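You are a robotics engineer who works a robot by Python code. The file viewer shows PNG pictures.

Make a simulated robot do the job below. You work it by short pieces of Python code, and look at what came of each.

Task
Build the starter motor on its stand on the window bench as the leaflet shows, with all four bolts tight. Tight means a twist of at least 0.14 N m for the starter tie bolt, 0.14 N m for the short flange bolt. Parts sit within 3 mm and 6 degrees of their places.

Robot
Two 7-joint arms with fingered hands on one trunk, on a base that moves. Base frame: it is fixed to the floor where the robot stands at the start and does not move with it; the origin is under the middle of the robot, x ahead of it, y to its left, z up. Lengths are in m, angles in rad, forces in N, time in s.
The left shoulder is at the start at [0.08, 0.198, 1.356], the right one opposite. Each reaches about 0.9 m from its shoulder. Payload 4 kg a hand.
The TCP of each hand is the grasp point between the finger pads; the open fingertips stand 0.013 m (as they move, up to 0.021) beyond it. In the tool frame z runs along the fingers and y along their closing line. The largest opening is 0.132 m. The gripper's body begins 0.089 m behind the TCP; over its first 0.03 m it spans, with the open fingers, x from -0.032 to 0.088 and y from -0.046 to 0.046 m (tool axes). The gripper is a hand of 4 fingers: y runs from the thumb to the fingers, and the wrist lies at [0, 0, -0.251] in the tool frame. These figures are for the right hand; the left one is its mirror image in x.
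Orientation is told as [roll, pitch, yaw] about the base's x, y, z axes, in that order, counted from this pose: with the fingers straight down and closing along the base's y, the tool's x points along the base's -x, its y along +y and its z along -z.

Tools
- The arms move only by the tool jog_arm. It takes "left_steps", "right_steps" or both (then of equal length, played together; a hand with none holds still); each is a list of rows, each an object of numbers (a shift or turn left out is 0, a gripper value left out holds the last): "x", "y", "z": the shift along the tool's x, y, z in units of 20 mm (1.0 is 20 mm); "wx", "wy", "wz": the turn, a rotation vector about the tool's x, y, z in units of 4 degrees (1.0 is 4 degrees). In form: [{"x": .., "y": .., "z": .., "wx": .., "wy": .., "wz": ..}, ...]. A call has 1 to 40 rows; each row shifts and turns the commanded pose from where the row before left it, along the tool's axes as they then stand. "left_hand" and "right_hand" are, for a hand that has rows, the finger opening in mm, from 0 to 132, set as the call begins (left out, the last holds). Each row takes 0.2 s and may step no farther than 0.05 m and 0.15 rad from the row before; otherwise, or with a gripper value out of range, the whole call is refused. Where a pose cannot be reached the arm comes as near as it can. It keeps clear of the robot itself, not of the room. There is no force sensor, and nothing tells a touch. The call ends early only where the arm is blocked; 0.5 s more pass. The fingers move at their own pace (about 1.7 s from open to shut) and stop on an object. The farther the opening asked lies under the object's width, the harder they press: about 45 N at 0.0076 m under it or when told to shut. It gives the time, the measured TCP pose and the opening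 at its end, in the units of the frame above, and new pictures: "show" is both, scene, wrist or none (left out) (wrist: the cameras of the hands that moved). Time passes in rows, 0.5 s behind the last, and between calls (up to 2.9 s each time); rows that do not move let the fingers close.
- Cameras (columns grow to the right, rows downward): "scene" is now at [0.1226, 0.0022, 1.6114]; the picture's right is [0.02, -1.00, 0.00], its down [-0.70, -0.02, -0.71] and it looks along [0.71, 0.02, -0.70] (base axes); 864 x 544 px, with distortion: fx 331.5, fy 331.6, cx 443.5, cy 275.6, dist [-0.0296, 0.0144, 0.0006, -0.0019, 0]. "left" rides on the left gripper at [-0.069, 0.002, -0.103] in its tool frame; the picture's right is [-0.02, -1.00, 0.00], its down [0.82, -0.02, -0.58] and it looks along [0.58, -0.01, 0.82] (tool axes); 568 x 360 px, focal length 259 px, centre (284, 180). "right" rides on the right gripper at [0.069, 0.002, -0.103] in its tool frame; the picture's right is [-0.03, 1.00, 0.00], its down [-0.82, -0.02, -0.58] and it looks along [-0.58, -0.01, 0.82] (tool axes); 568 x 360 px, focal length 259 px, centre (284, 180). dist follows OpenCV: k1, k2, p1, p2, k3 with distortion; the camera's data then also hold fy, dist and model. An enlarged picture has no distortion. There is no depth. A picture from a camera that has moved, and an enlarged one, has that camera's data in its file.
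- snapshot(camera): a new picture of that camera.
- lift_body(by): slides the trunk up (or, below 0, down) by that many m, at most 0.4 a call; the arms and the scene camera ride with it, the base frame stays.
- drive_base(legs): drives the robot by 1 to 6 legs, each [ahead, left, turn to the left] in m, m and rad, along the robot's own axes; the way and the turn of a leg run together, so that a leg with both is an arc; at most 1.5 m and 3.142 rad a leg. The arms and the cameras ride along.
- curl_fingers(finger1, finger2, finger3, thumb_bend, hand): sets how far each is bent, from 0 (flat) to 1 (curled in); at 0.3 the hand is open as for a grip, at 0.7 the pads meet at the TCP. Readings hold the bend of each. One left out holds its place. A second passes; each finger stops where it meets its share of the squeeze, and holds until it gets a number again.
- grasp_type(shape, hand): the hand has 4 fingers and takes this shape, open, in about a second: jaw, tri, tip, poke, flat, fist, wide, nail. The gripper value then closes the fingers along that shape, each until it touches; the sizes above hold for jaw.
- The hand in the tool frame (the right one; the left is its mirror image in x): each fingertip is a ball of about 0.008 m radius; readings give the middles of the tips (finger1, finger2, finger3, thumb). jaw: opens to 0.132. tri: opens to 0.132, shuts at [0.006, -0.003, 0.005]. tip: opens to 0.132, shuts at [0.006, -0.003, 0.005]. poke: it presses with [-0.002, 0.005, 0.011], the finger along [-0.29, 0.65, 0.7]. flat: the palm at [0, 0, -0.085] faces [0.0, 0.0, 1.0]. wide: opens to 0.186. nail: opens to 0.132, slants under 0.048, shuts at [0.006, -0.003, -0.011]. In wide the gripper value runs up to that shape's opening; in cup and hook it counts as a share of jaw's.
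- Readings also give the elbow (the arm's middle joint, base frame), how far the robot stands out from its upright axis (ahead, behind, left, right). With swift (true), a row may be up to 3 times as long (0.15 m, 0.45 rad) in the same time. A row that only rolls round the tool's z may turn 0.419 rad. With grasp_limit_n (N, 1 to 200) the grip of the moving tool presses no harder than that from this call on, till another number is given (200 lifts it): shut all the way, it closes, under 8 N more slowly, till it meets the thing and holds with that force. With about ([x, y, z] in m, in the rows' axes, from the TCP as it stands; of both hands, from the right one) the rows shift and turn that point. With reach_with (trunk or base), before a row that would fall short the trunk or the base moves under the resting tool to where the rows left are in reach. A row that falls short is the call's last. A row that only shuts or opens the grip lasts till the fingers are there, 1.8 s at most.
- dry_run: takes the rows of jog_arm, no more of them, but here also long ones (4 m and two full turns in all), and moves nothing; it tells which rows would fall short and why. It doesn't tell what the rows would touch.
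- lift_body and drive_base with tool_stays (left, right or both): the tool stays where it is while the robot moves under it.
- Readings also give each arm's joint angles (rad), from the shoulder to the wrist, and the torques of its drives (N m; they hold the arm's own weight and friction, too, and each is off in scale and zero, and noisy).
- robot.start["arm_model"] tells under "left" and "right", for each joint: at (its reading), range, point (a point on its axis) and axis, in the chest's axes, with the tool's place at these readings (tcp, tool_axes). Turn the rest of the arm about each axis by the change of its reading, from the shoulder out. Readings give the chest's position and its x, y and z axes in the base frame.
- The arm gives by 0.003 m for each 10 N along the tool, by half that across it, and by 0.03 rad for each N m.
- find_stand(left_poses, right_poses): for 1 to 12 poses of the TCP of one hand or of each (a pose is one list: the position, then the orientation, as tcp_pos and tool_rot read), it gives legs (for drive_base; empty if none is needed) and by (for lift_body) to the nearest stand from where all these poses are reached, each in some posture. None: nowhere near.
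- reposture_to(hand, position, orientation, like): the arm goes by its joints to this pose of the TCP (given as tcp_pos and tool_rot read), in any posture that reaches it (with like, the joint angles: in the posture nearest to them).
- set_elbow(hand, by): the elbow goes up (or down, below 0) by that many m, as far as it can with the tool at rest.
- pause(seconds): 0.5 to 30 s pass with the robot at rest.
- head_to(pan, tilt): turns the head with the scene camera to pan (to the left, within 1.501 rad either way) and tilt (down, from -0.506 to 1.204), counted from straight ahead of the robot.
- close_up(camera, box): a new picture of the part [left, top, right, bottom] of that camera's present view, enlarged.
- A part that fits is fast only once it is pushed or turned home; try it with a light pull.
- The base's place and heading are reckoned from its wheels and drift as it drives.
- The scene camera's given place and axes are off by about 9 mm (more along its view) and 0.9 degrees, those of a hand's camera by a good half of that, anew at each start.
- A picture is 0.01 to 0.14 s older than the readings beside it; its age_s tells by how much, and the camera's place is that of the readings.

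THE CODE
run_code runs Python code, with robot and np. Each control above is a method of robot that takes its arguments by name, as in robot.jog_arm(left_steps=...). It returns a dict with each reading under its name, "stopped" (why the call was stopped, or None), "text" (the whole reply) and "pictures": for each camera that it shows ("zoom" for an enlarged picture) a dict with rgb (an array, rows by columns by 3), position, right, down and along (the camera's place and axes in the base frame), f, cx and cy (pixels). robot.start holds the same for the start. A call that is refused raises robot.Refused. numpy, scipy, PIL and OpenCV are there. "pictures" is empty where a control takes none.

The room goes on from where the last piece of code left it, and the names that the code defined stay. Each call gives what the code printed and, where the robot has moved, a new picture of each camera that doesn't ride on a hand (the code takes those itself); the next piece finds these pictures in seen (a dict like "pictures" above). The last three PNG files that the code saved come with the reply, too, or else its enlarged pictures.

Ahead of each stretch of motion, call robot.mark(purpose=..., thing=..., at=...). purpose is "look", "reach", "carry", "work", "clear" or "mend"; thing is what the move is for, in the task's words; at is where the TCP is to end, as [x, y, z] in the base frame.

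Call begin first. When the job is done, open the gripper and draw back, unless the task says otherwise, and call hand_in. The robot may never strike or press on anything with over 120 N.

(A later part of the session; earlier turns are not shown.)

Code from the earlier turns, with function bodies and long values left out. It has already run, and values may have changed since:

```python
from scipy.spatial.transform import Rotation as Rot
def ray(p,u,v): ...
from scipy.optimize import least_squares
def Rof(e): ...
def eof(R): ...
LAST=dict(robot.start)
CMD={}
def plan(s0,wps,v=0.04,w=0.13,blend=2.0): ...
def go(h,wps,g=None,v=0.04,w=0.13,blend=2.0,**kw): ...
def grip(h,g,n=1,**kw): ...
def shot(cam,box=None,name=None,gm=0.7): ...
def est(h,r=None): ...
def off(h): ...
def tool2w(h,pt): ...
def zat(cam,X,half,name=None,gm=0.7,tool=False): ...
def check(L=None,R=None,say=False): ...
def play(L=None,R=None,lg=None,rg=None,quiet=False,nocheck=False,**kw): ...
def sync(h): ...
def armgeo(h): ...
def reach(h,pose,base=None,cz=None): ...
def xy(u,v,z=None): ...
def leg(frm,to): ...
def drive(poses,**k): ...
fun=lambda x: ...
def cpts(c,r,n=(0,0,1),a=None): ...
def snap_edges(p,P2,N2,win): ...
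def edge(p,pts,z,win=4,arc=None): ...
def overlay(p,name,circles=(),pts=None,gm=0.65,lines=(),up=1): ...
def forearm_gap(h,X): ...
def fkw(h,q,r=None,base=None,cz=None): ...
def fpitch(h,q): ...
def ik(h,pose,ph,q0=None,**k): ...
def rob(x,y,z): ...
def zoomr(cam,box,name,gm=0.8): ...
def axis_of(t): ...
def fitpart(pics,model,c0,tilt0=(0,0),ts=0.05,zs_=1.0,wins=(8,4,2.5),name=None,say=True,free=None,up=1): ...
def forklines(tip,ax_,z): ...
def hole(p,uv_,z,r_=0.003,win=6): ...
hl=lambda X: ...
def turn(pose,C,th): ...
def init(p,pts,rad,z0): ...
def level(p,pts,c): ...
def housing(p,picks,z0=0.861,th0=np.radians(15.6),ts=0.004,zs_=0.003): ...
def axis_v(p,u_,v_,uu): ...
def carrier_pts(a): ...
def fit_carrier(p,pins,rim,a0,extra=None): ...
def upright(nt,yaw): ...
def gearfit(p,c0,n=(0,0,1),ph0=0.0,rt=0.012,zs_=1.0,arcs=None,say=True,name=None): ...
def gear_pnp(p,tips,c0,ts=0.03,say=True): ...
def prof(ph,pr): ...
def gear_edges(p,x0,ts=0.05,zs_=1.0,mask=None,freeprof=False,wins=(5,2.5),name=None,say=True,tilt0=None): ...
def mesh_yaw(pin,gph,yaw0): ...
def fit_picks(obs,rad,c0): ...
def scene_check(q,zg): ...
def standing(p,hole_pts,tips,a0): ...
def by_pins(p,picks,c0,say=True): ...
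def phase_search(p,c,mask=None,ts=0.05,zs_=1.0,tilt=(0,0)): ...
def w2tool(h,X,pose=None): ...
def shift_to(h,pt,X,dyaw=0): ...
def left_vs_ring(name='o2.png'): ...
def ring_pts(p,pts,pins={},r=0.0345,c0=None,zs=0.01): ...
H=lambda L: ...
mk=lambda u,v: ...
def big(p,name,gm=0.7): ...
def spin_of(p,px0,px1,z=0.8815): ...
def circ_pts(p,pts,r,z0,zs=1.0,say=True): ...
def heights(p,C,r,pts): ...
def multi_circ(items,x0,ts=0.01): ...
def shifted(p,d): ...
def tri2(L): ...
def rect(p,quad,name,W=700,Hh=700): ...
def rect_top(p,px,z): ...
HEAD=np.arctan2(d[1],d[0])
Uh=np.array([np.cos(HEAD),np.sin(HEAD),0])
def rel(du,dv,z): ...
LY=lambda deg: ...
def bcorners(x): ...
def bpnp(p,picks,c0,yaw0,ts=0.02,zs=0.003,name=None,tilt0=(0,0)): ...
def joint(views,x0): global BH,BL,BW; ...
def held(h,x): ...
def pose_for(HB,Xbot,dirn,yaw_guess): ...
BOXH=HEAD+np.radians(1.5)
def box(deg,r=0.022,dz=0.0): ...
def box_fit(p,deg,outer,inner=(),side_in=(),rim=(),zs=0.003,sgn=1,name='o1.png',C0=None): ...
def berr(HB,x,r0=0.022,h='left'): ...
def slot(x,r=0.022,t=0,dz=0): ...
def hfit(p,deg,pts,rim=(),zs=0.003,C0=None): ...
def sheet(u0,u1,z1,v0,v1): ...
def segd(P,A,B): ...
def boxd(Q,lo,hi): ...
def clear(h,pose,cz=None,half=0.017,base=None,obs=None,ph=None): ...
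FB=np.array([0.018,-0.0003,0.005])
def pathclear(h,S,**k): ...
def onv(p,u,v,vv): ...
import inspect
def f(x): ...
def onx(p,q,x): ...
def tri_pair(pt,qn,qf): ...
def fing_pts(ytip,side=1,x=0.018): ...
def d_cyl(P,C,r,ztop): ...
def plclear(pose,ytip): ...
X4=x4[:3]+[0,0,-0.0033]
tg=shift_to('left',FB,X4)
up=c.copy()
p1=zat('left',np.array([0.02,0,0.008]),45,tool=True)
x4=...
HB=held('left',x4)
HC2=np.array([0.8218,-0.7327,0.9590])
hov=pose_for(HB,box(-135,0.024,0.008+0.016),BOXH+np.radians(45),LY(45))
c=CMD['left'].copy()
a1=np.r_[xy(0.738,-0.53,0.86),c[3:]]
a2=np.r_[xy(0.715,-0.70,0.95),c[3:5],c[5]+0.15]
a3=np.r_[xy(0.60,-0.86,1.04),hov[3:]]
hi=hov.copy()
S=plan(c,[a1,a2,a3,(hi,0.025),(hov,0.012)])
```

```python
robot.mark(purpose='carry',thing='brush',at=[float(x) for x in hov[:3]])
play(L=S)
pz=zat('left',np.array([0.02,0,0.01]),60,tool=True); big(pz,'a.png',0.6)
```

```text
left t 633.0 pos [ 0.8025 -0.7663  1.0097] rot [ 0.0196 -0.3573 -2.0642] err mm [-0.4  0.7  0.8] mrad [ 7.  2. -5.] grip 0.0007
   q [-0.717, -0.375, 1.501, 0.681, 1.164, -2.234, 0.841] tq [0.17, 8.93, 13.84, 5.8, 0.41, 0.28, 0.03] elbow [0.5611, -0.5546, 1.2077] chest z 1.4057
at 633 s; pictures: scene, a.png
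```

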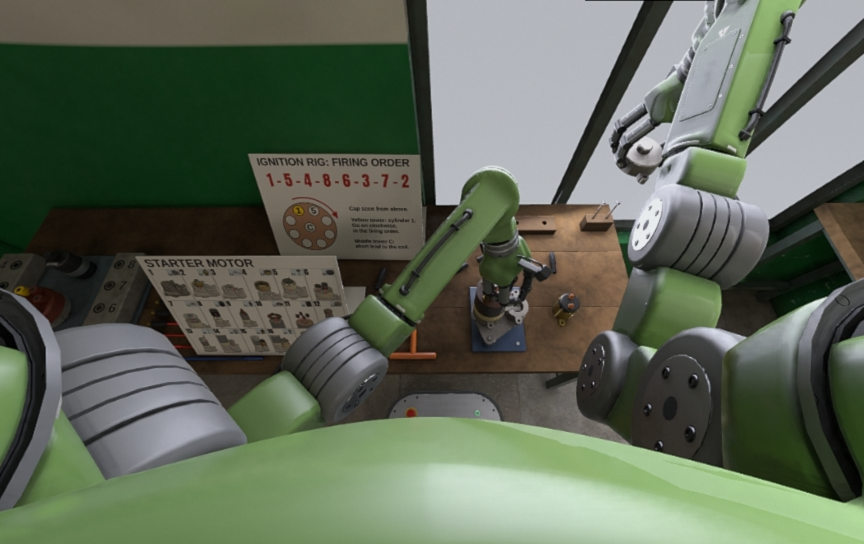

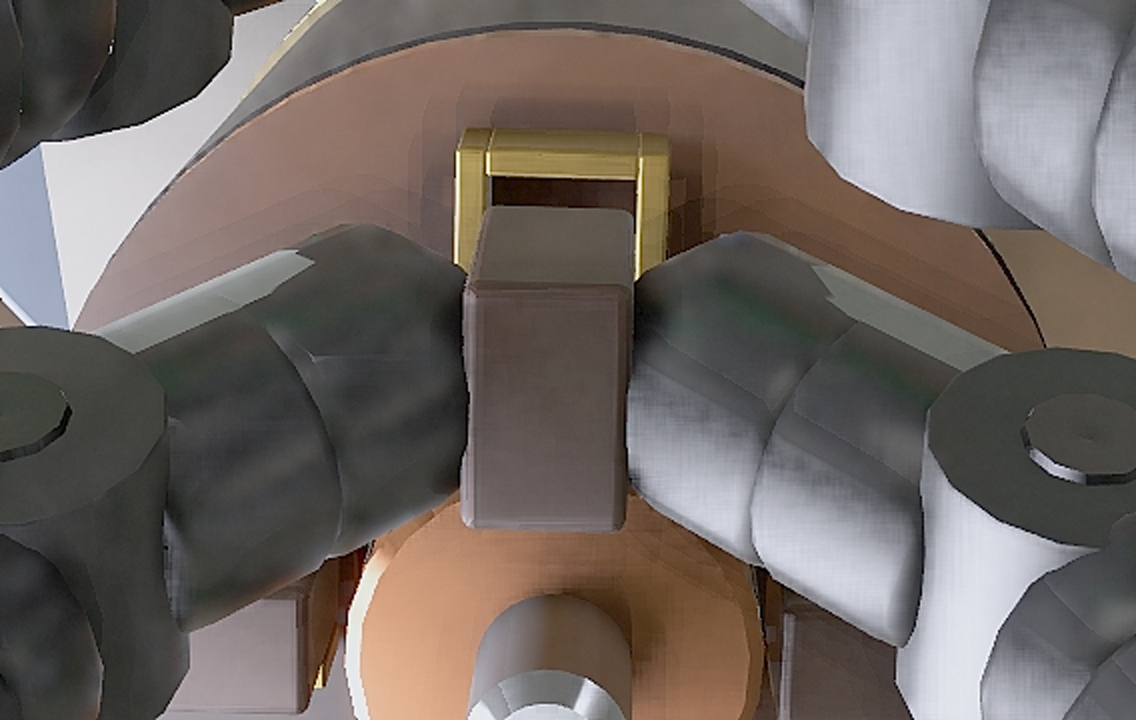

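```python
x4=bpnp(pz,dict(zip(range(6),H([(463,282),(634,286),(625,532),(462,528),(483,206),(633,210)]))),tool2w('left',HB['top']),BOXH+np.radians(45),ts=0.1)
HB=held('left',x4); print(HB)
xx=hfit(pz,-135,[((456,150),31.5,7),((670,155),31.5,-7),((489,176),29.5,5),((638,180),29.5,-5)],rim=[(90,298),(170,188),(280,100),(420,43),(560,29),(700,48),(790,82),(1020,292)])
berr(HB,xx)
tg=pose_for(HB,slot(xx,0.0222,0,0.008+0.0025),xx[3]+np.pi,LY(45))-off('left')
print(tg-CMD['left'])
go('left',[tg],v=0.006)
berr(HB,xx)
pz=zat('left',np.array([0.02,0,0.01]),60,tool=True); big(pz,'a.png',0.6)
```

```text
brush [ 0.8108 -0.753   1.0006] tilt [-0.3  0.1] dir 46.4 res [-0.3  0.2  0.2  0.5  1.2 -0.3 -1.  -0.5 -0.4  0.1  0.4  0.1]
{'top': array([0.0178, 0.001 , 0.0031]), 'R': array([[ 0.9384, -0.0043, -0.3455],
       [ 0.0018, -0.9999,  0.0172],
       [-0.3456, -0.0167, -0.9382]]), 'bot': array([0.024 , 0.0006, 0.0197])}
holder [ 0.8222 -0.7317  0.9592] dir 1.39 [-0.3  0.  -0.3  0.   0.  -0.1  0.   0.1 -0.2 -0.   0.2  0.3  0.1  0.1  0.1 -0.1  0.  -0. ]
foot r 24.3 t -0.1 above floor 23.7  yaw -0.0 tilt [0.1 0.3]
[ 0.001   0.0016 -0.0133 -0.0013  0.0045  0.001 ]
left t 634.5 pos [ 0.8025 -0.7661  0.9952] rot [ 0.0174 -0.3577 -2.063 ] err mm [-1.4 -0.8 -0.4] mrad [ 6. -3. -5.] grip 0.0007
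   q [-0.717, -0.365, 1.457, 0.686, 1.138, -2.196, 0.808] tq [0.3, 9.13, 13.83, 6.52, 0.45, 0.32, 0.04] elbow [0.5627, -0.5532, 1.2053] chest z 1.4057
foot r 24.1 t -0.2 above floor 9.2  yaw -0.0 tilt [0.2 0.2]
at 634 s; pictures: scene, a.png
```

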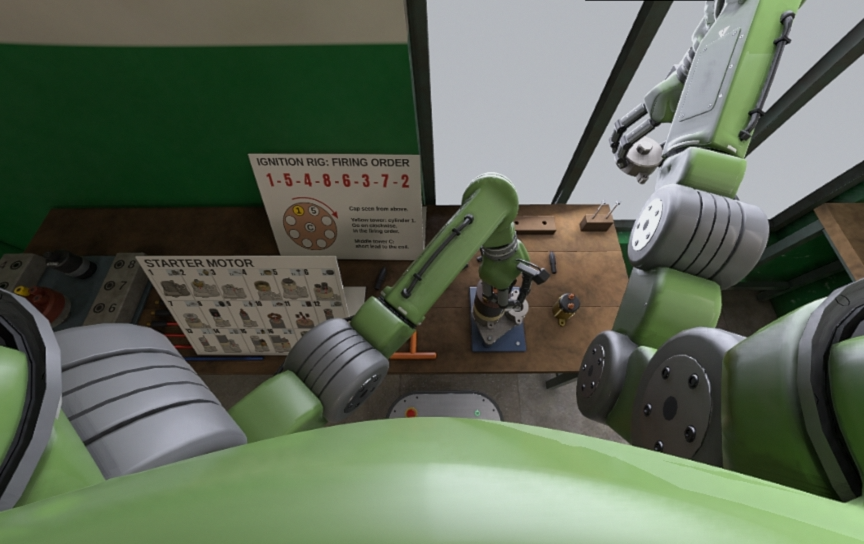

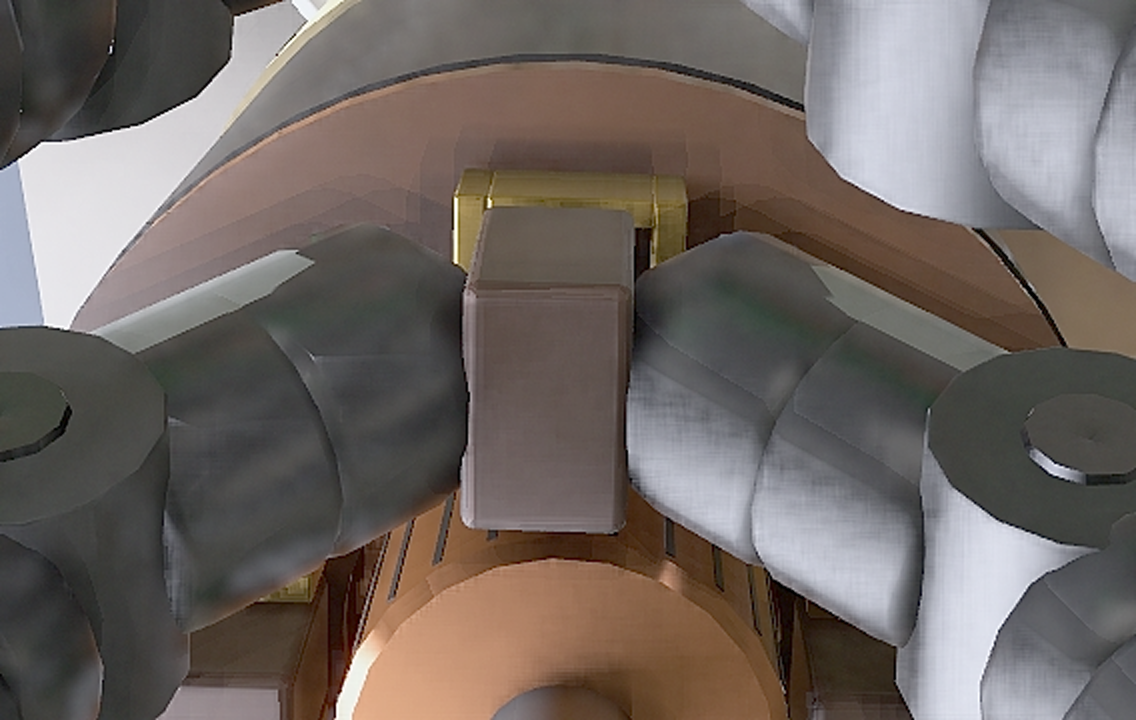

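```python
xx=hfit(pz,-135,[((453,192),31.5,7),((688,201),31.5,-7),((652,229),29.5,-5)],rim=[(100,296),(180,203),(290,125),(420,76),(560,61),(700,76),(790,108),(1030,298)])
berr(HB,xx)
tg=shift_to('left',HB['bot'],slot(xx,0.0222,0.0,0.008+0.0015))
print(tg-CMD['left'])
go('left',[tg],v=0.004,blend=1)
berr(HB,xx)
pz=zat('left',np.array([0.02,0,0.01]),60,tool=True); big(pz,'a.png',0.6)
```

```text
holder [ 0.8215 -0.731   0.9575] dir 1.51 [-0.1  0.1 -0.3 -0.1 -0.1  0.  -0.4 -0.1  0.2  0.3  0.2  0.3  0.1 -0.2 -0.1  0. ]
foot r 24.4 t 0.7 above floor 10.9  yaw -0.1 tilt [0.2 0.2]
[ 0.0004  0.0023 -0.0014  0.      0.      0.    ]
left t 635.4 pos [ 0.8037 -0.7639  0.995 ] rot [ 0.0192 -0.3573 -2.0629] err mm [-0.6 -0.8  0.8] mrad [ 8. -3. -5.] grip 0.0007
   q [-0.71, -0.368, 1.459, 0.688, 1.14, -2.197, 0.803] tq [0.21, 8.79, 13.81, 5.97, 0.39, 0.3, 0.05] elbow [0.5625, -0.5515, 1.2029] chest z 1.4057
foot r 21.9 t 0.8 above floor 10.7  yaw -0.1 tilt [0.1 0.2]
at 635 s; pictures: scene, a.png
```

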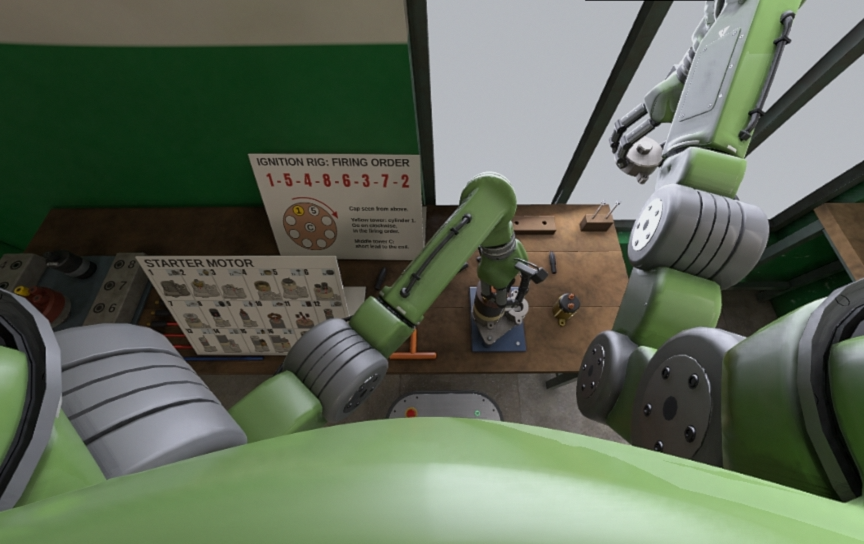

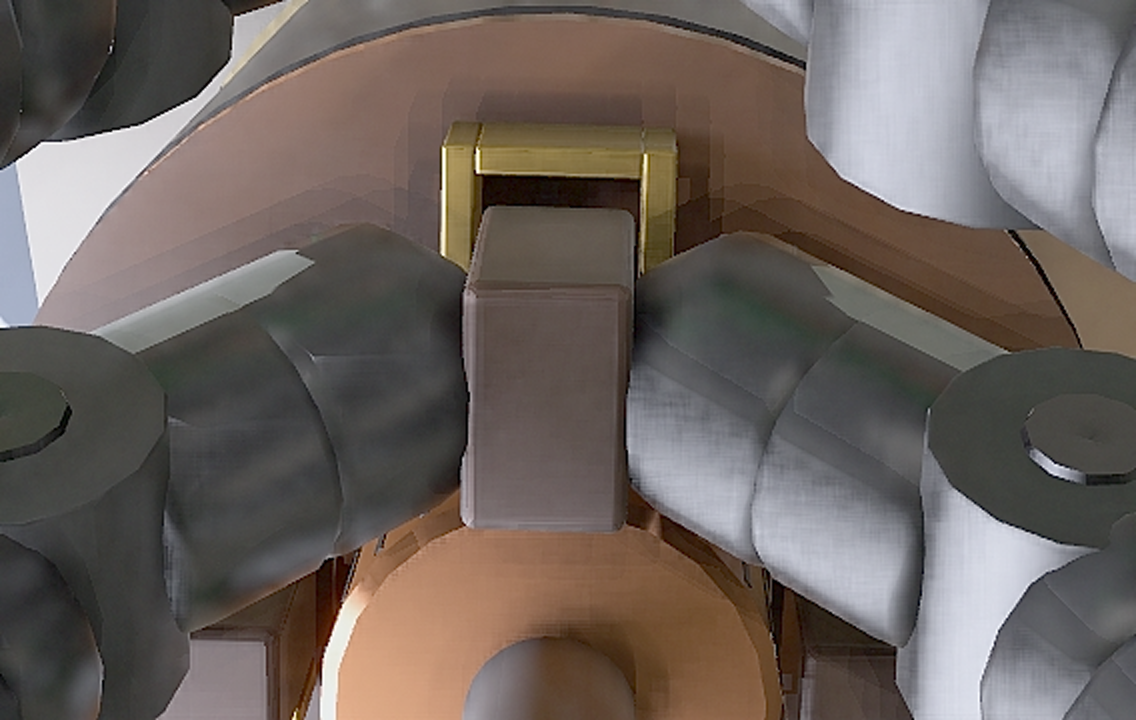

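```python
xx=hfit(pz,-135,[((441,146),31.5,7),((677,153),31.5,-7),((478,175),29.5,5),((642,179),29.5,-5)],rim=[(60,283),(150,178),(280,79),(420,28),(560,14),(700,32),(790,65),(1060,300)])
berr(HB,xx)
tg=shift_to('left',HB['bot'],slot(xx,0.0222,0.0,0.0038))
print(tg-CMD['left'])
go('left',[tg],v=0.002,blend=1)
berr(HB,xx)
pz=zat('left',np.array([0.02,0,0.01]),60,tool=True); big(pz,'a.png',0.6)
```

```text
holder [ 0.8218 -0.7318  0.9583] dir 1.76 [-0.2  0.1 -0.3  0.   0.1 -0.1  0.   0.1 -0.1 -0.3  0.1  0.2  0.2  0.2 -0.  -0.1 -0.   0.1]
foot r 21.3 t 0.1 above floor 9.9  yaw -0.3 tilt [0.1 0.2]
[-0.0005 -0.0008 -0.0061  0.      0.      0.    ]
left t 636.9 pos [ 0.8034 -0.7642  0.9884] rot [ 0.0186 -0.357  -2.0626] err mm [-0.4 -0.4  0.4] mrad [ 7. -3. -4.] grip 0.0007
   q [-0.712, -0.365, 1.44, 0.691, 1.127, -2.178, 0.789] tq [0.2, 8.56, 13.72, 6.11, 0.38, 0.32, 0.09] elbow [0.5613, -0.5519, 1.2027] chest z 1.4057
foot r 21.7 t -0.1 above floor 3.3  yaw -0.3 tilt [0.1 0.2]
at 637 s; pictures: scene, a.png
```

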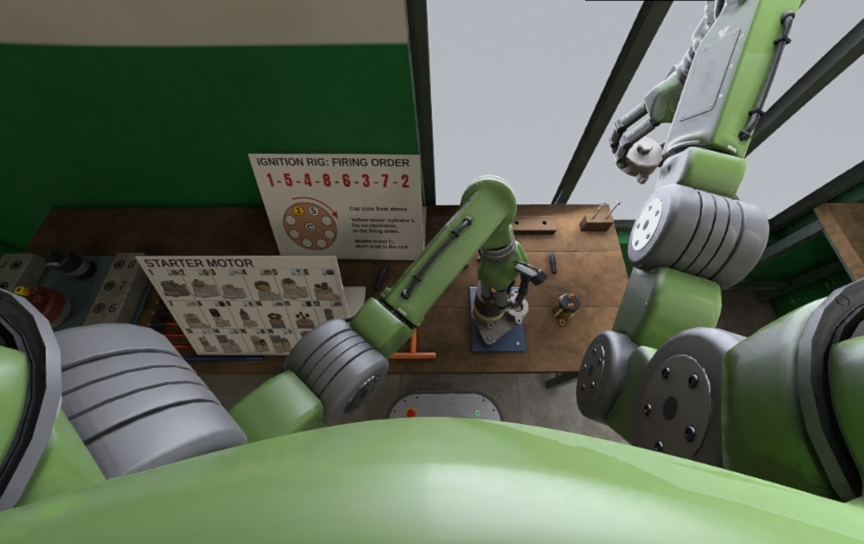

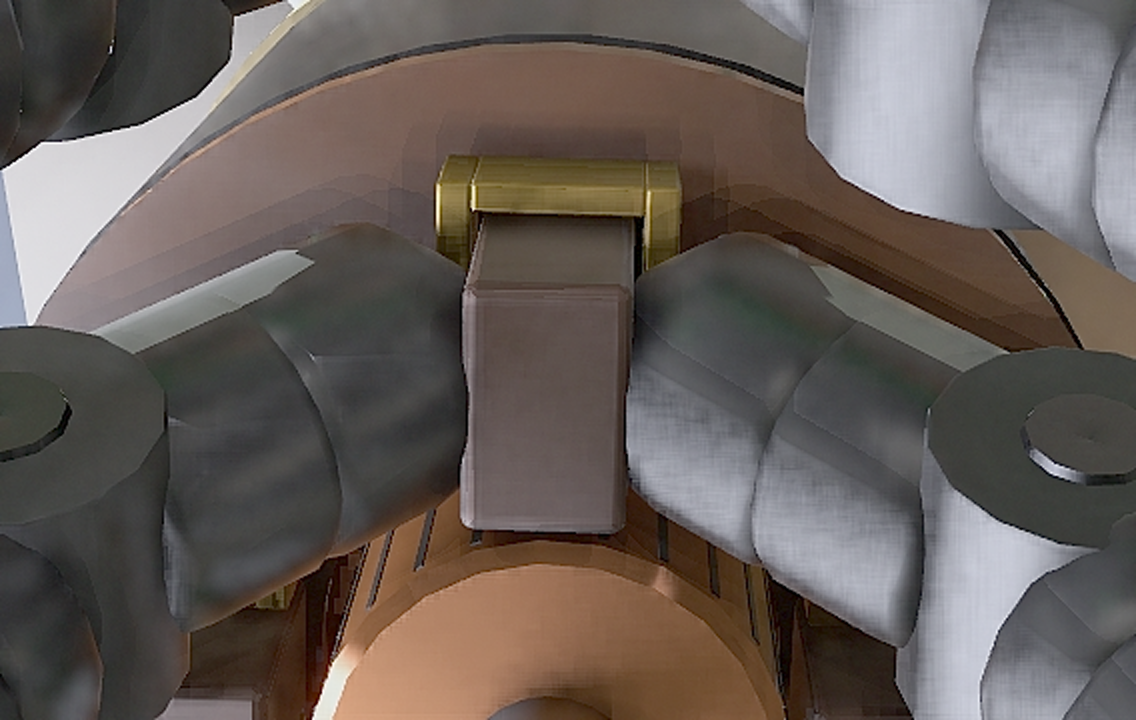

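```python
c=CMD['left'].copy(); up=c.copy(); up[2]+=0.045; up[:2]-=0.008*np.array([np.cos(xx[3]+np.pi),np.sin(xx[3]+np.pi)])
park=np.r_[xy(0.50,-0.52,1.05),0,0,LY(20)]
robot.mark(purpose='clear',thing='brush',at=[float(x) for x in park[:3]])
grip('left',16,n=2,quiet=True)
pz=zat('left',np.array([0.02,0,0.01]),60,tool=True); big(pz,'a.png',0.6)
mid=np.r_[xy(0.52,-0.80,1.05),0,np.radians(-10),LY(35)]
S=plan(c,[(up,0.015),mid,park]); print(pathclear('left',S),check(L=S))
```

```text
left hand would fall short: row 11, 12, 13, 14, 15, 16 (row 11: joint 2, 3, 6 at its end (1 is at the shoulder); short by 0.024 m and 0.017 rad; no clear posture reaches the last pose from here; it does with the base -0.071 m ahead and 0.071 to the left; it does with the tool turned by [0.524, -0.087, 0.0] rad about the base axes; with reach_with the robot looks for a place from which the rows are in reach)
left fingertips at the last pose, as now bent (base frame): [[0.615, -0.391, 1.044], [0.644, -0.37, 1.044], [0.626, -0.344, 1.043], [0.596, -0.365, 1.043]]
{'leaf': ('fore', 219, 0), 'sign': ('block', 293, 0), 'gusset': ('fore', 272, 0), 'noreach': [7, 8, 9, 10, 11, 12, 13, 14, 15, 16]} False
at 638 s; pictures: scene, a.png
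```

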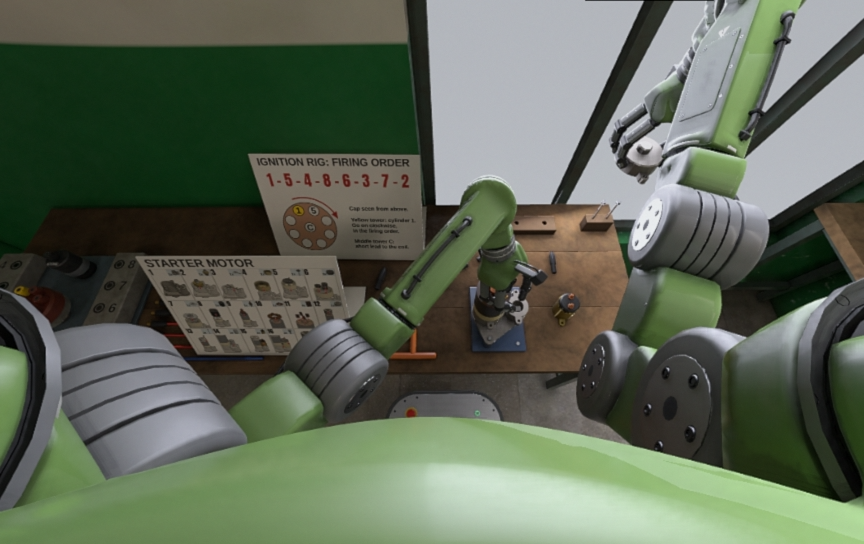

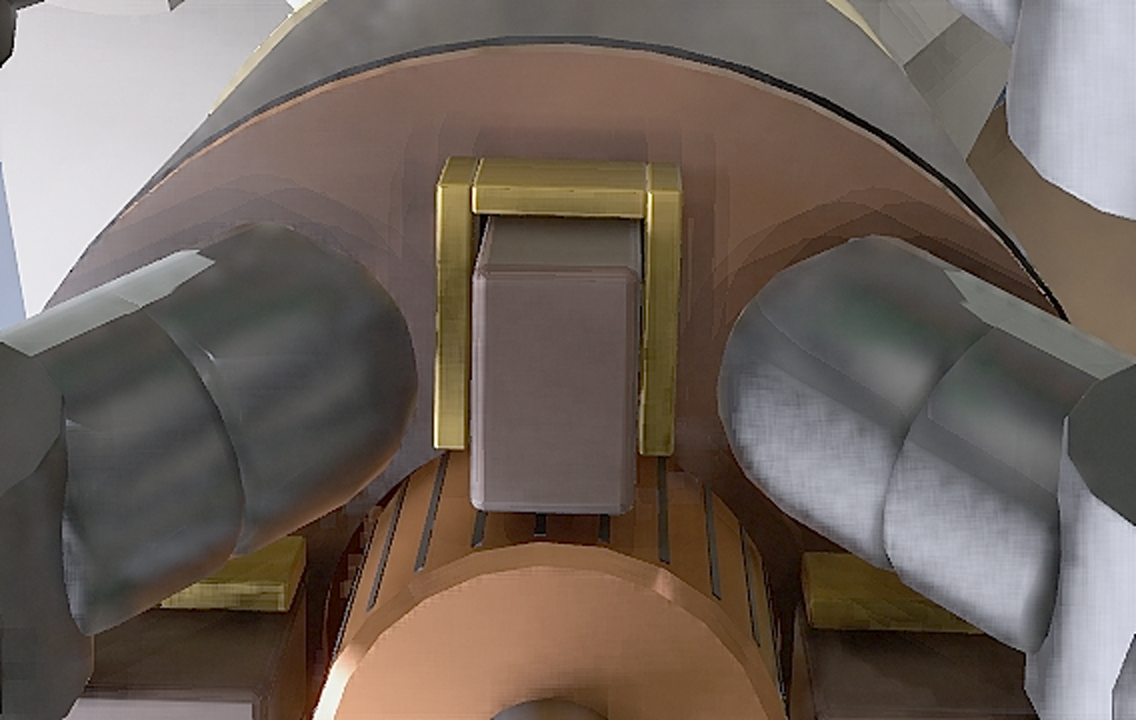

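```python
park=np.r_[xy(0.56,-0.50,1.04),0,np.radians(25),LY(20)]
mid=np.r_[xy(0.575,-0.82,1.04),0,np.radians(-5),LY(35)]
S=plan(c,[(up,0.015),mid,park]); print(pathclear('left',S)); 
if check(L=S):
    robot.mark(purpose='clear',thing='brush',at=[float(x) for x in park[:3]])
    play(L=S); sync('right')
    pz=zat('scene',HC2,36); big(pz,'a.png')
    pb=zat('scene',xy(0.885,-1.29,0.83),36); big(pb,'b.png')
```

```text
{'leaf': ('fing', 48, 13), 'sign': ('fing', 277, 8), 'gusset': ('fing', 78, 15)}
STOPPED: stopped in row 16 (left hand): the arm was blocked (arm near the robot's body); the commanded pose is now the measured one
!! ["stopped in row 16 (left hand): the arm was blocked (arm near the robot's body); the commanded pose is now the measured one"]
left t 641.9 pos [ 0.6997 -0.4191  1.0417] rot [ 0.0126  0.2777 -2.4456] err mm [ 26.4 -86.9   1.7] mrad [  13. -159.   74.] grip 0.0162
   q [-0.009, -0.99, 1.066, 2.08, 0.824, -2.433, -0.25] tq [0.61, 0.12, 8.27, 6.17, -0.03, 0.21, 0.03] elbow [0.3789, -0.5303, 1.1393] chest z 1.4016
Traceback (most recent call last):
  File "code318", line 6, in <module>
    play(L=S); sync('right')
    ~~~~^^^^^
  File "code50", line 35, in play
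    raise Short('call ended early')
Short: call ended early
at 642 s; pictures: scene
```

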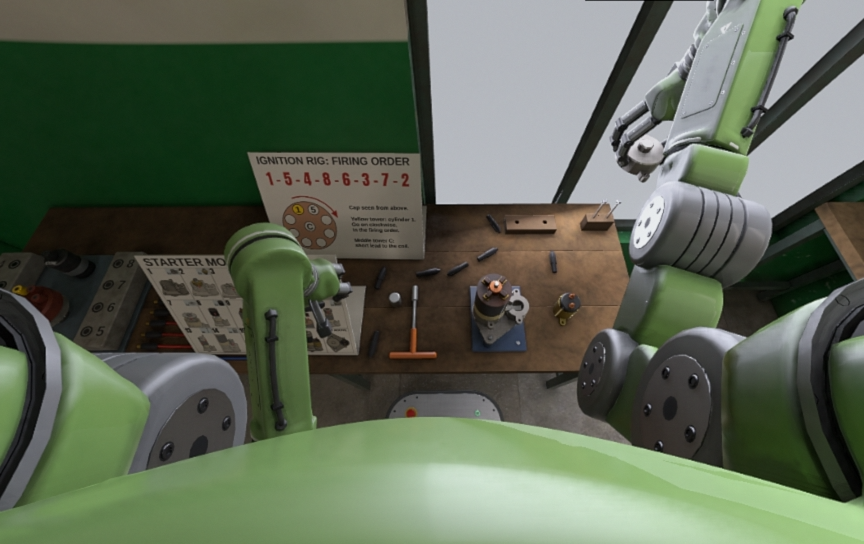

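```python
sync('right')
pz=zat('scene',HC2,36); big(pz,'a.png')
pb=zat('scene',xy(0.885,-1.29,0.83),36); big(pb,'b.png')
pr=shot('right'); big(pr,'c.png')
```

```text
at 642 s; pictures: a.png, b.png, c.png
```

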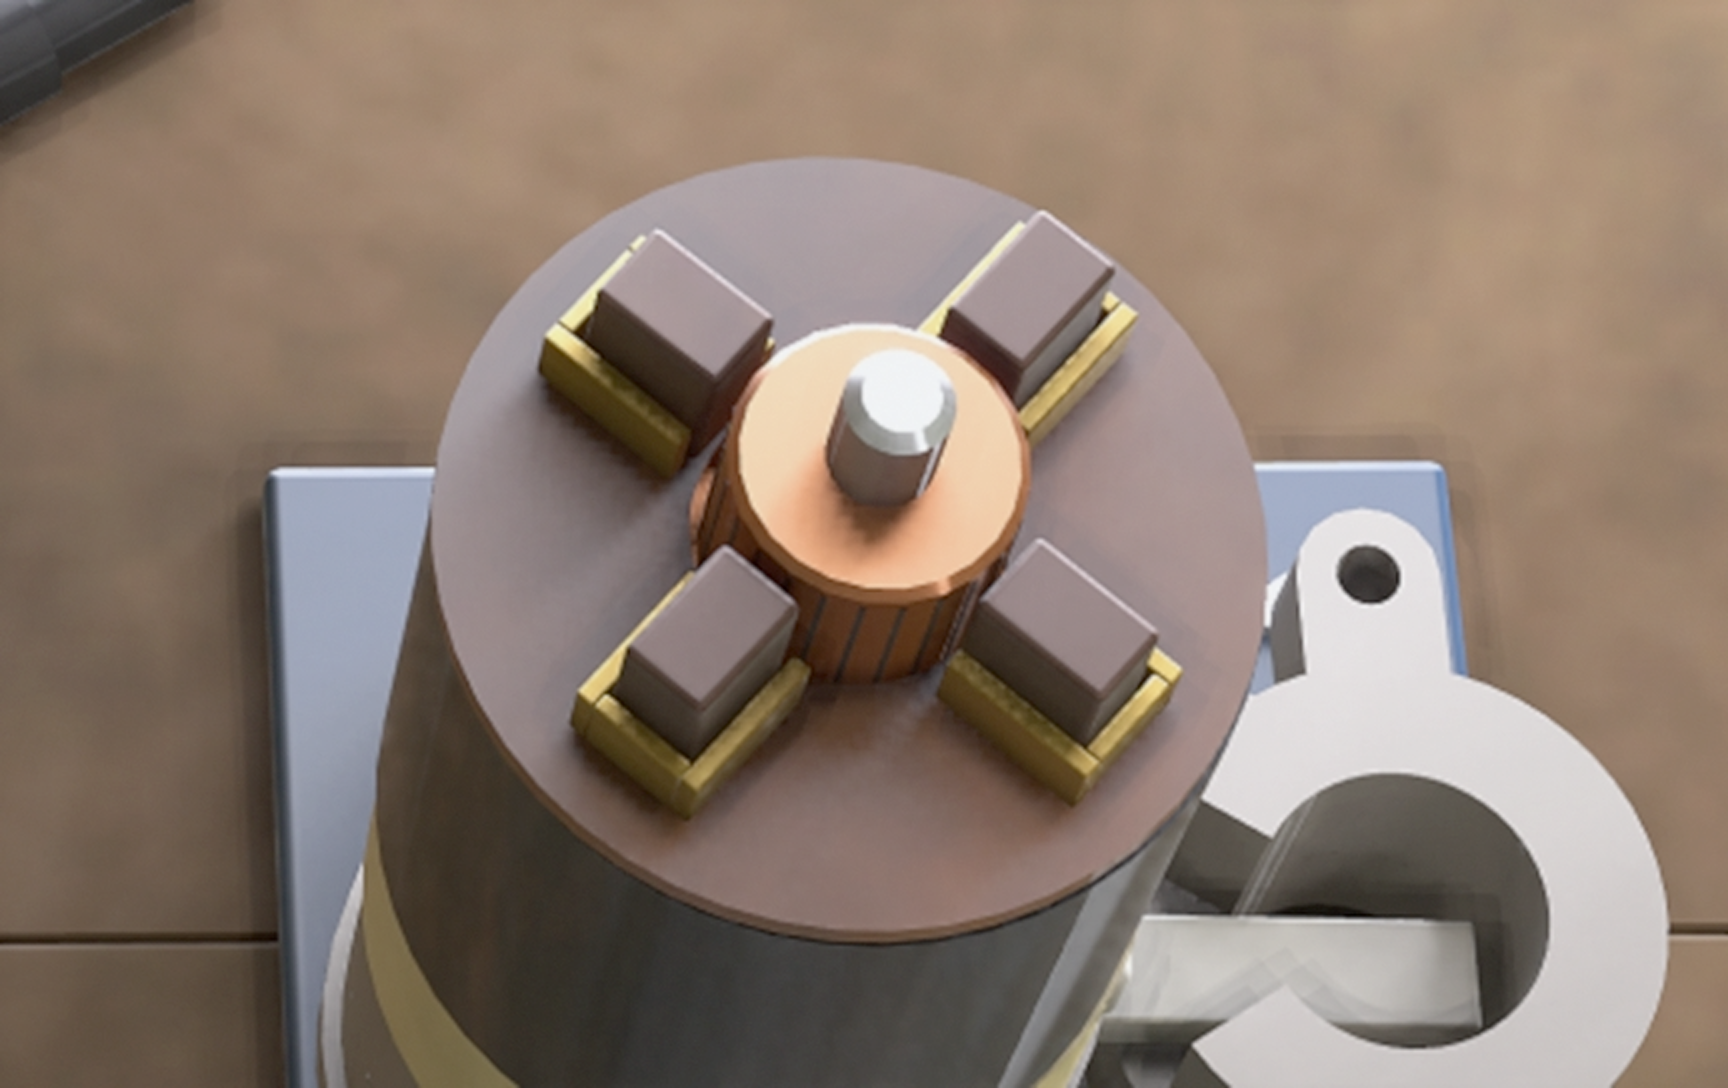

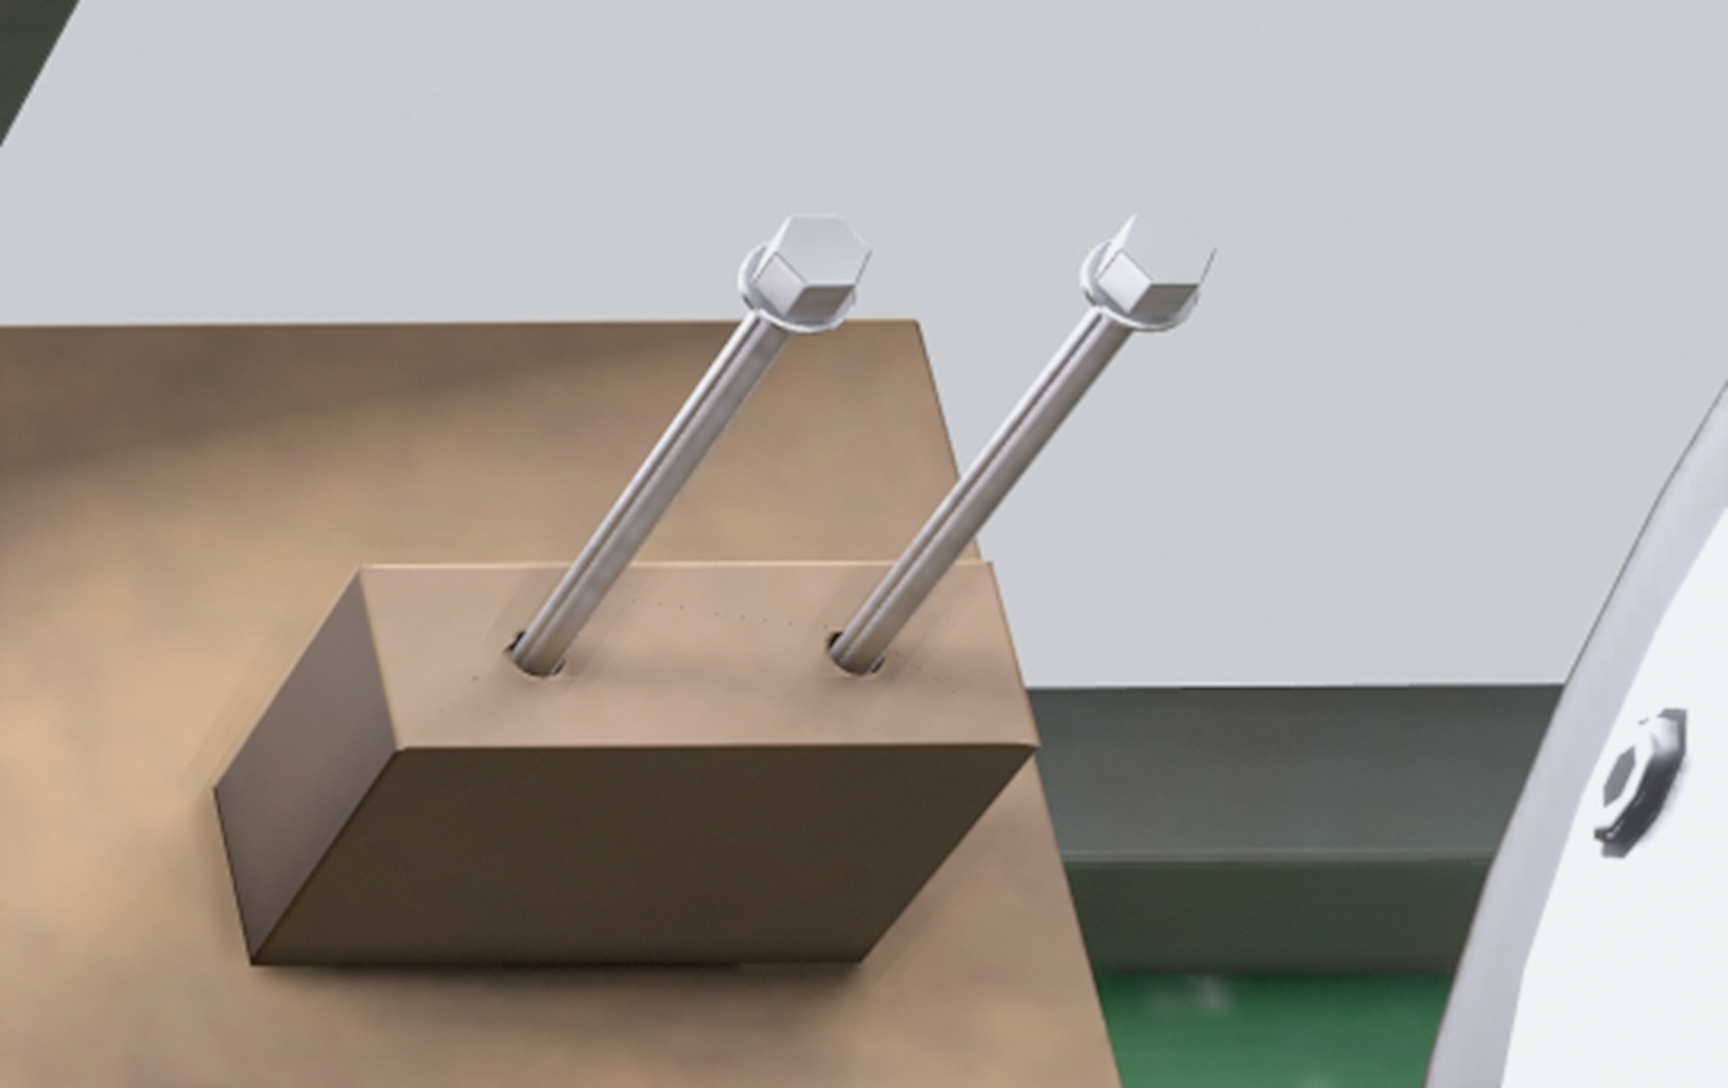

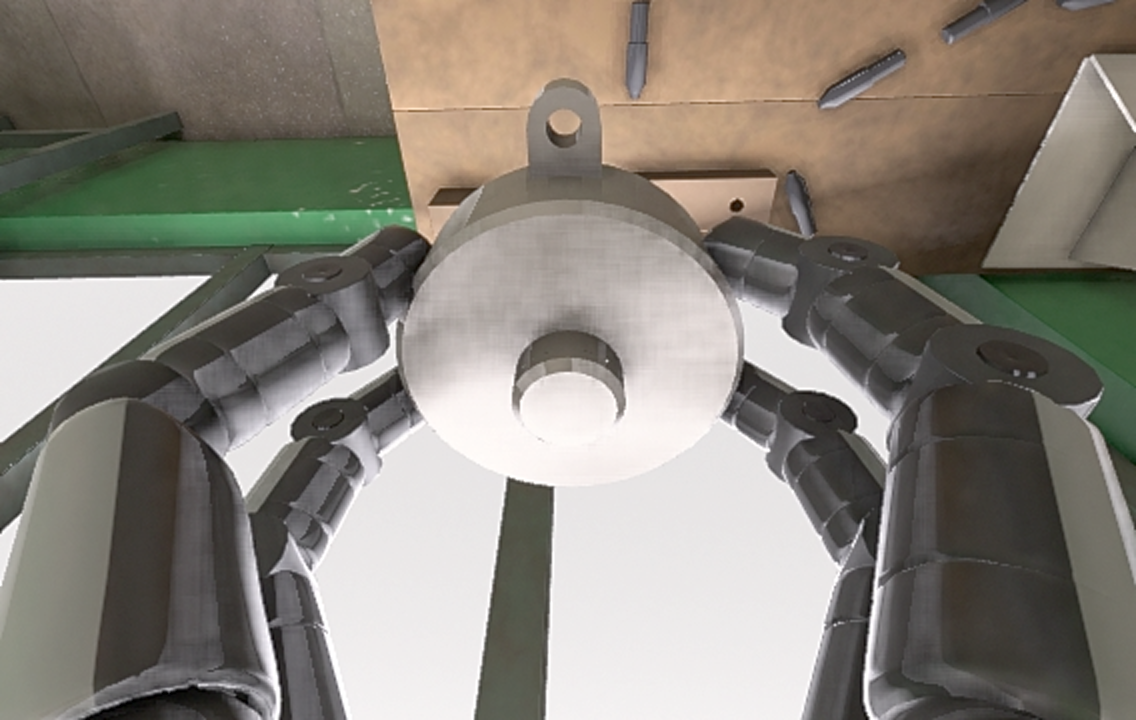

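```python
pc_=shot('right',[105,25,465,253]); big(pc_,'a.png',1.3)
pe=shot('right',[237,30,327,87]); big(pe,'b.png',1.0)
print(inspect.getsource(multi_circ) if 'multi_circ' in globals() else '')
```

```text
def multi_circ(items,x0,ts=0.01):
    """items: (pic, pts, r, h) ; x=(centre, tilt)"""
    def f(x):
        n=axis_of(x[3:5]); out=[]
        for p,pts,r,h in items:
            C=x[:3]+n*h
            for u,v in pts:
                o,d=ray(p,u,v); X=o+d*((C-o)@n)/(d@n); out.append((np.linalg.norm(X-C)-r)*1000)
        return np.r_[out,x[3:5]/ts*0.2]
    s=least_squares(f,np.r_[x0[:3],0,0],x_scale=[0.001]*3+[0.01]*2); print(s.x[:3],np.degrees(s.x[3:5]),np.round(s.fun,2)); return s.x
at 642 s; pictures: a.png, b.png
```

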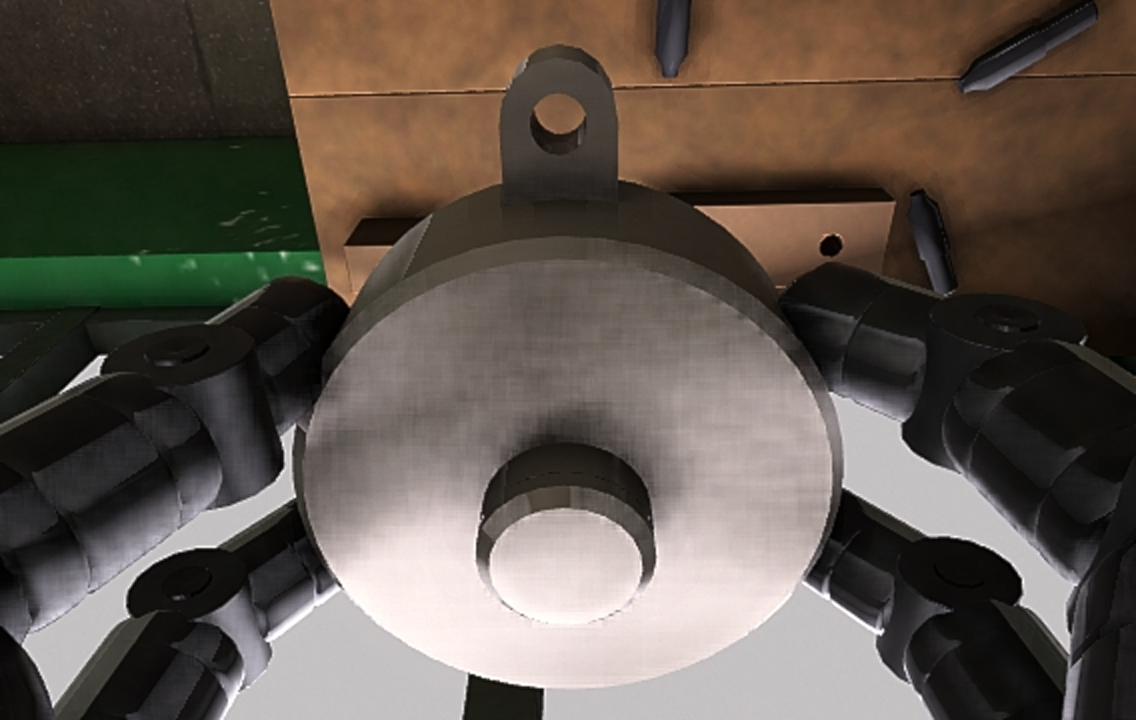

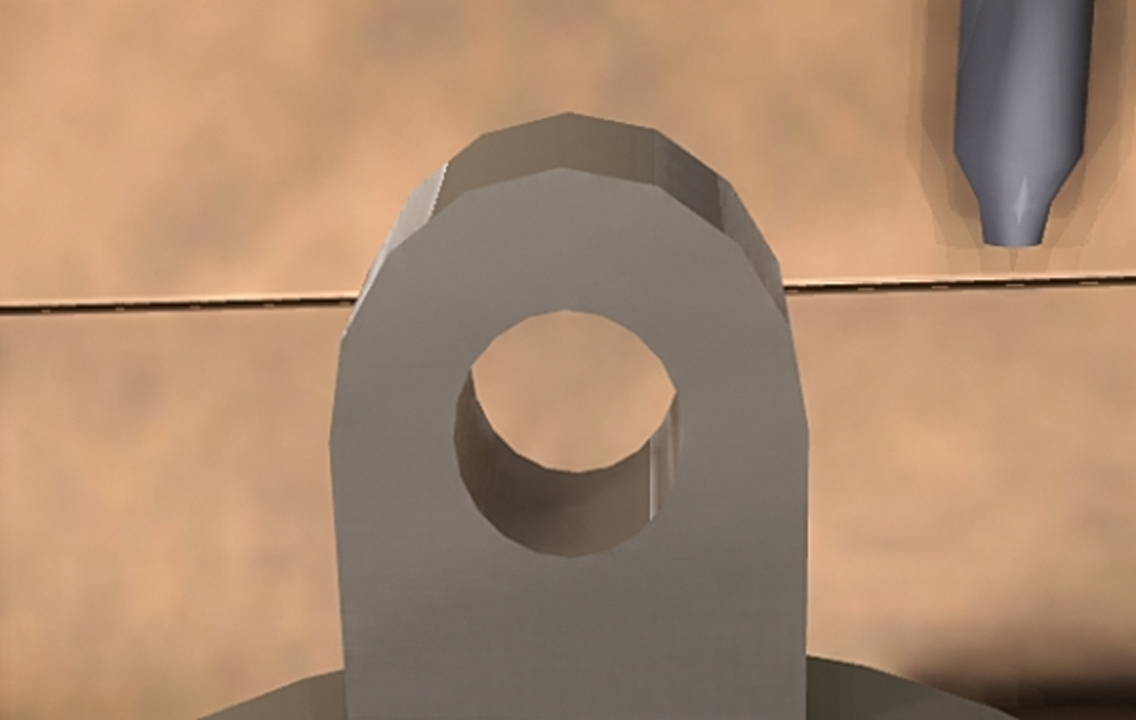

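```python
c0=tool2w('right',[-0.0035,0,-0.007])
xc=multi_circ([(pc_,H([(560,259),(440,283),(690,285),(307,470),(832,480),(567,688),(400,637),(740,635)]),0.036,0),(pc_,H([(560,236),(296,470),(843,470)]),0.038,-0.002),(pc_,H([(566,508),(490,565),(642,570),(566,625)]),0.00967,0.012),(pc_,H([(500,184),(620,180),(430,213),(690,207),(750,255)]),0.038,-0.0325)],c0,ts=0.05)
xc=fitpart(pc_,[(0.036,0,[(-60,60),(130,230)]),(0.038,-0.002,[(-100,100)]),(0.00967,0.012,[(-90,90)]),(0.038,-0.0325,[(-50,-14),(14,50)])],xc[:3],xc[3:5],ts=0.05,wins=(2.5,2,1.5),name='o1.png',up=2,free=[(3,1),(2,1),(2,0)])
n=axis_of(xc[3:5]); print(n)
# ear hole
hp=H([(568,310),(500,333),(455,430),(480,518),(570,557),(650,520),(682,430),(640,333)]); hb=H([(490,428),(575,472),(650,443)])
def onpl(p,q,C,n): o,d=ray(p,*q); return o+d*((C-o)@n)/(d@n)
for h in (-0.019,-0.020,-0.021):
    P=np.array([onpl(pe,q,xc[:3]+n*h,n) for q in hp]); s=least_squares(lambda x:np.linalg.norm(P[:,:2]-x[:2],axis=1)-x[2],np.r_[P[:,:2].mean(0),0.003]); d=s.x[:2]-(xc[:3]+n*h)[:2]
    print(h,s.x[2],np.linalg.norm(d),np.degrees(np.arctan2(d[1],d[0])-HEAD))
```

```text
[ 1.0734 -0.9355  1.1729] [ 0.3938 -0.4516] [ 0.11  0.41  0.02 -0.03  0.35 -0.22 -0.16 -0.28  0.13  0.02  0.34 -0.2   0.12 -0.01  0.31 -0.31 -0.38  0.29 -0.37  0.02  0.03 -0.03]
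fit [ 1.0728 -0.9358  1.174 ] tilt deg [0.28 0.55] free [-28.11  11.63   9.72] inliers 217/220 rms 0.19
[ 0.0096 -0.0049  0.9999]
-0.019 0.0035923771078146785 0.04621314847981657 -180.69956745024334
-0.02 0.003625314596538339 0.046009921636255495 -180.66900929895917
-0.021 0.003658252085262005 0.04580670799643298 -180.63818000679728
at 642 s; pictures: o1.png
```

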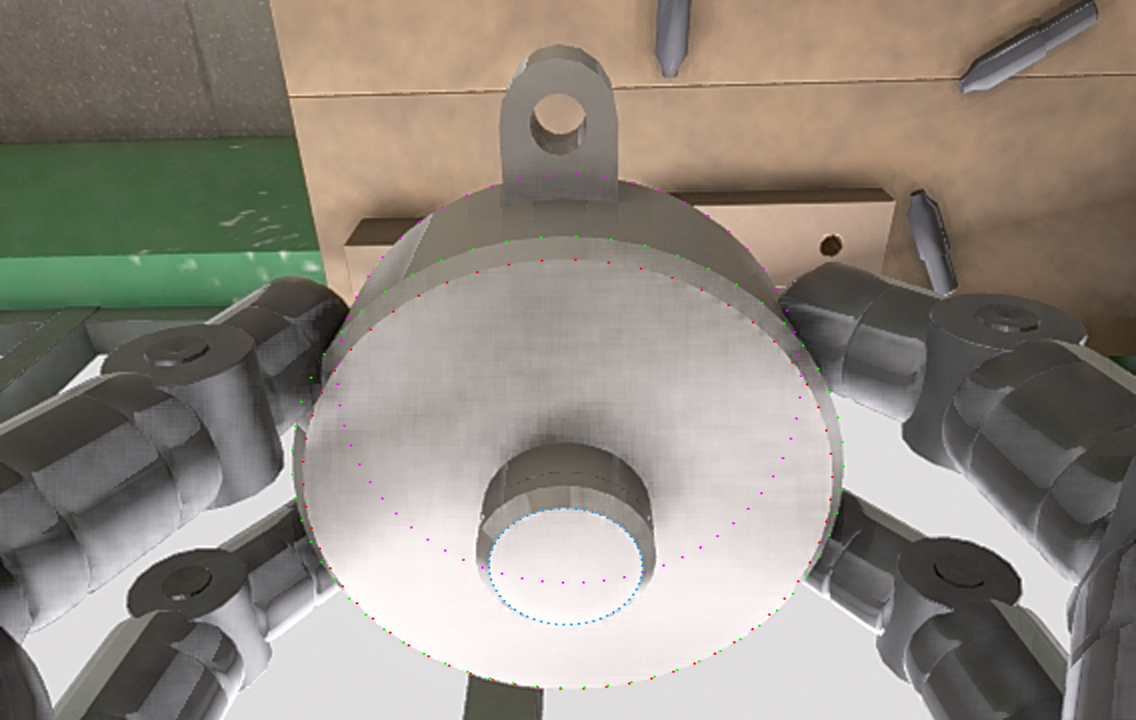

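```python
e=est('right'); Rr=Rof(e[3:])
CAP=dict(top=w2tool('right',xc[:3]),n=Rr.T@n,ear=Rr.T@(lambda v:v/np.linalg.norm(v))(np.r_[np.cos(HEAD+np.radians(-180.67)),np.sin(HEAD+np.radians(-180.67)),0]))
print(CAP)
def cap_pose(X,ang):
    a=Rot.align_vectors([[0,0,1.],[-np.cos(ang),-np.sin(ang),0]],[CAP['n'],CAP['ear']],weights=[np.inf,1])[0].as_matrix()
    return np.r_[X-a@CAP['top'],eof(a)]
hov=cap_pose(np.r_[HC2[:2],1.040],HEAD); print(hov,reach('right',hov))
hi=hov.copy(); hi[2]+=0.02; hi[:2]+=0.03*np.array([0.75,-0.65])
S=plan(CMD['right'],[hi,(hov,0.015)]); print(len(S),check(R=S),[reach('right',s)[2] for s in S])
```

```text
{'top': array([-0.0034, -0.0011, -0.0078]), 'n': array([-0.0039, -0.0085, -1.    ]), 'ear': array([ 1.    , -0.0004,  0.0041])}
[ 0.8183 -0.7327  1.0322 -0.0085 -0.0039  0.2728] (17, np.float64(0.289), (17, 20))
right hand would fall short: row 3, 4, 5, 6, 7, 8, 9, 10 (row 3: joint 3, 6 at its end (1 is at the shoulder); short by 0.005 m and 0.0 rad; another posture of the arm reaches the last pose; with reach_with the robot looks for a place from which the rows are in reach)
right fingertips at the last pose, as now bent (base frame): [[0.792, -0.703, 1.026], [0.825, -0.688, 1.026], [0.848, -0.767, 1.027], [0.812, -0.772, 1.027]]
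13 False [(16, 20), (20, 20), None, None, None, None, None, None, None, (20, 20), (18, 20), (17, 20), (17, 20)]
at 642 s; pictures: scene
```

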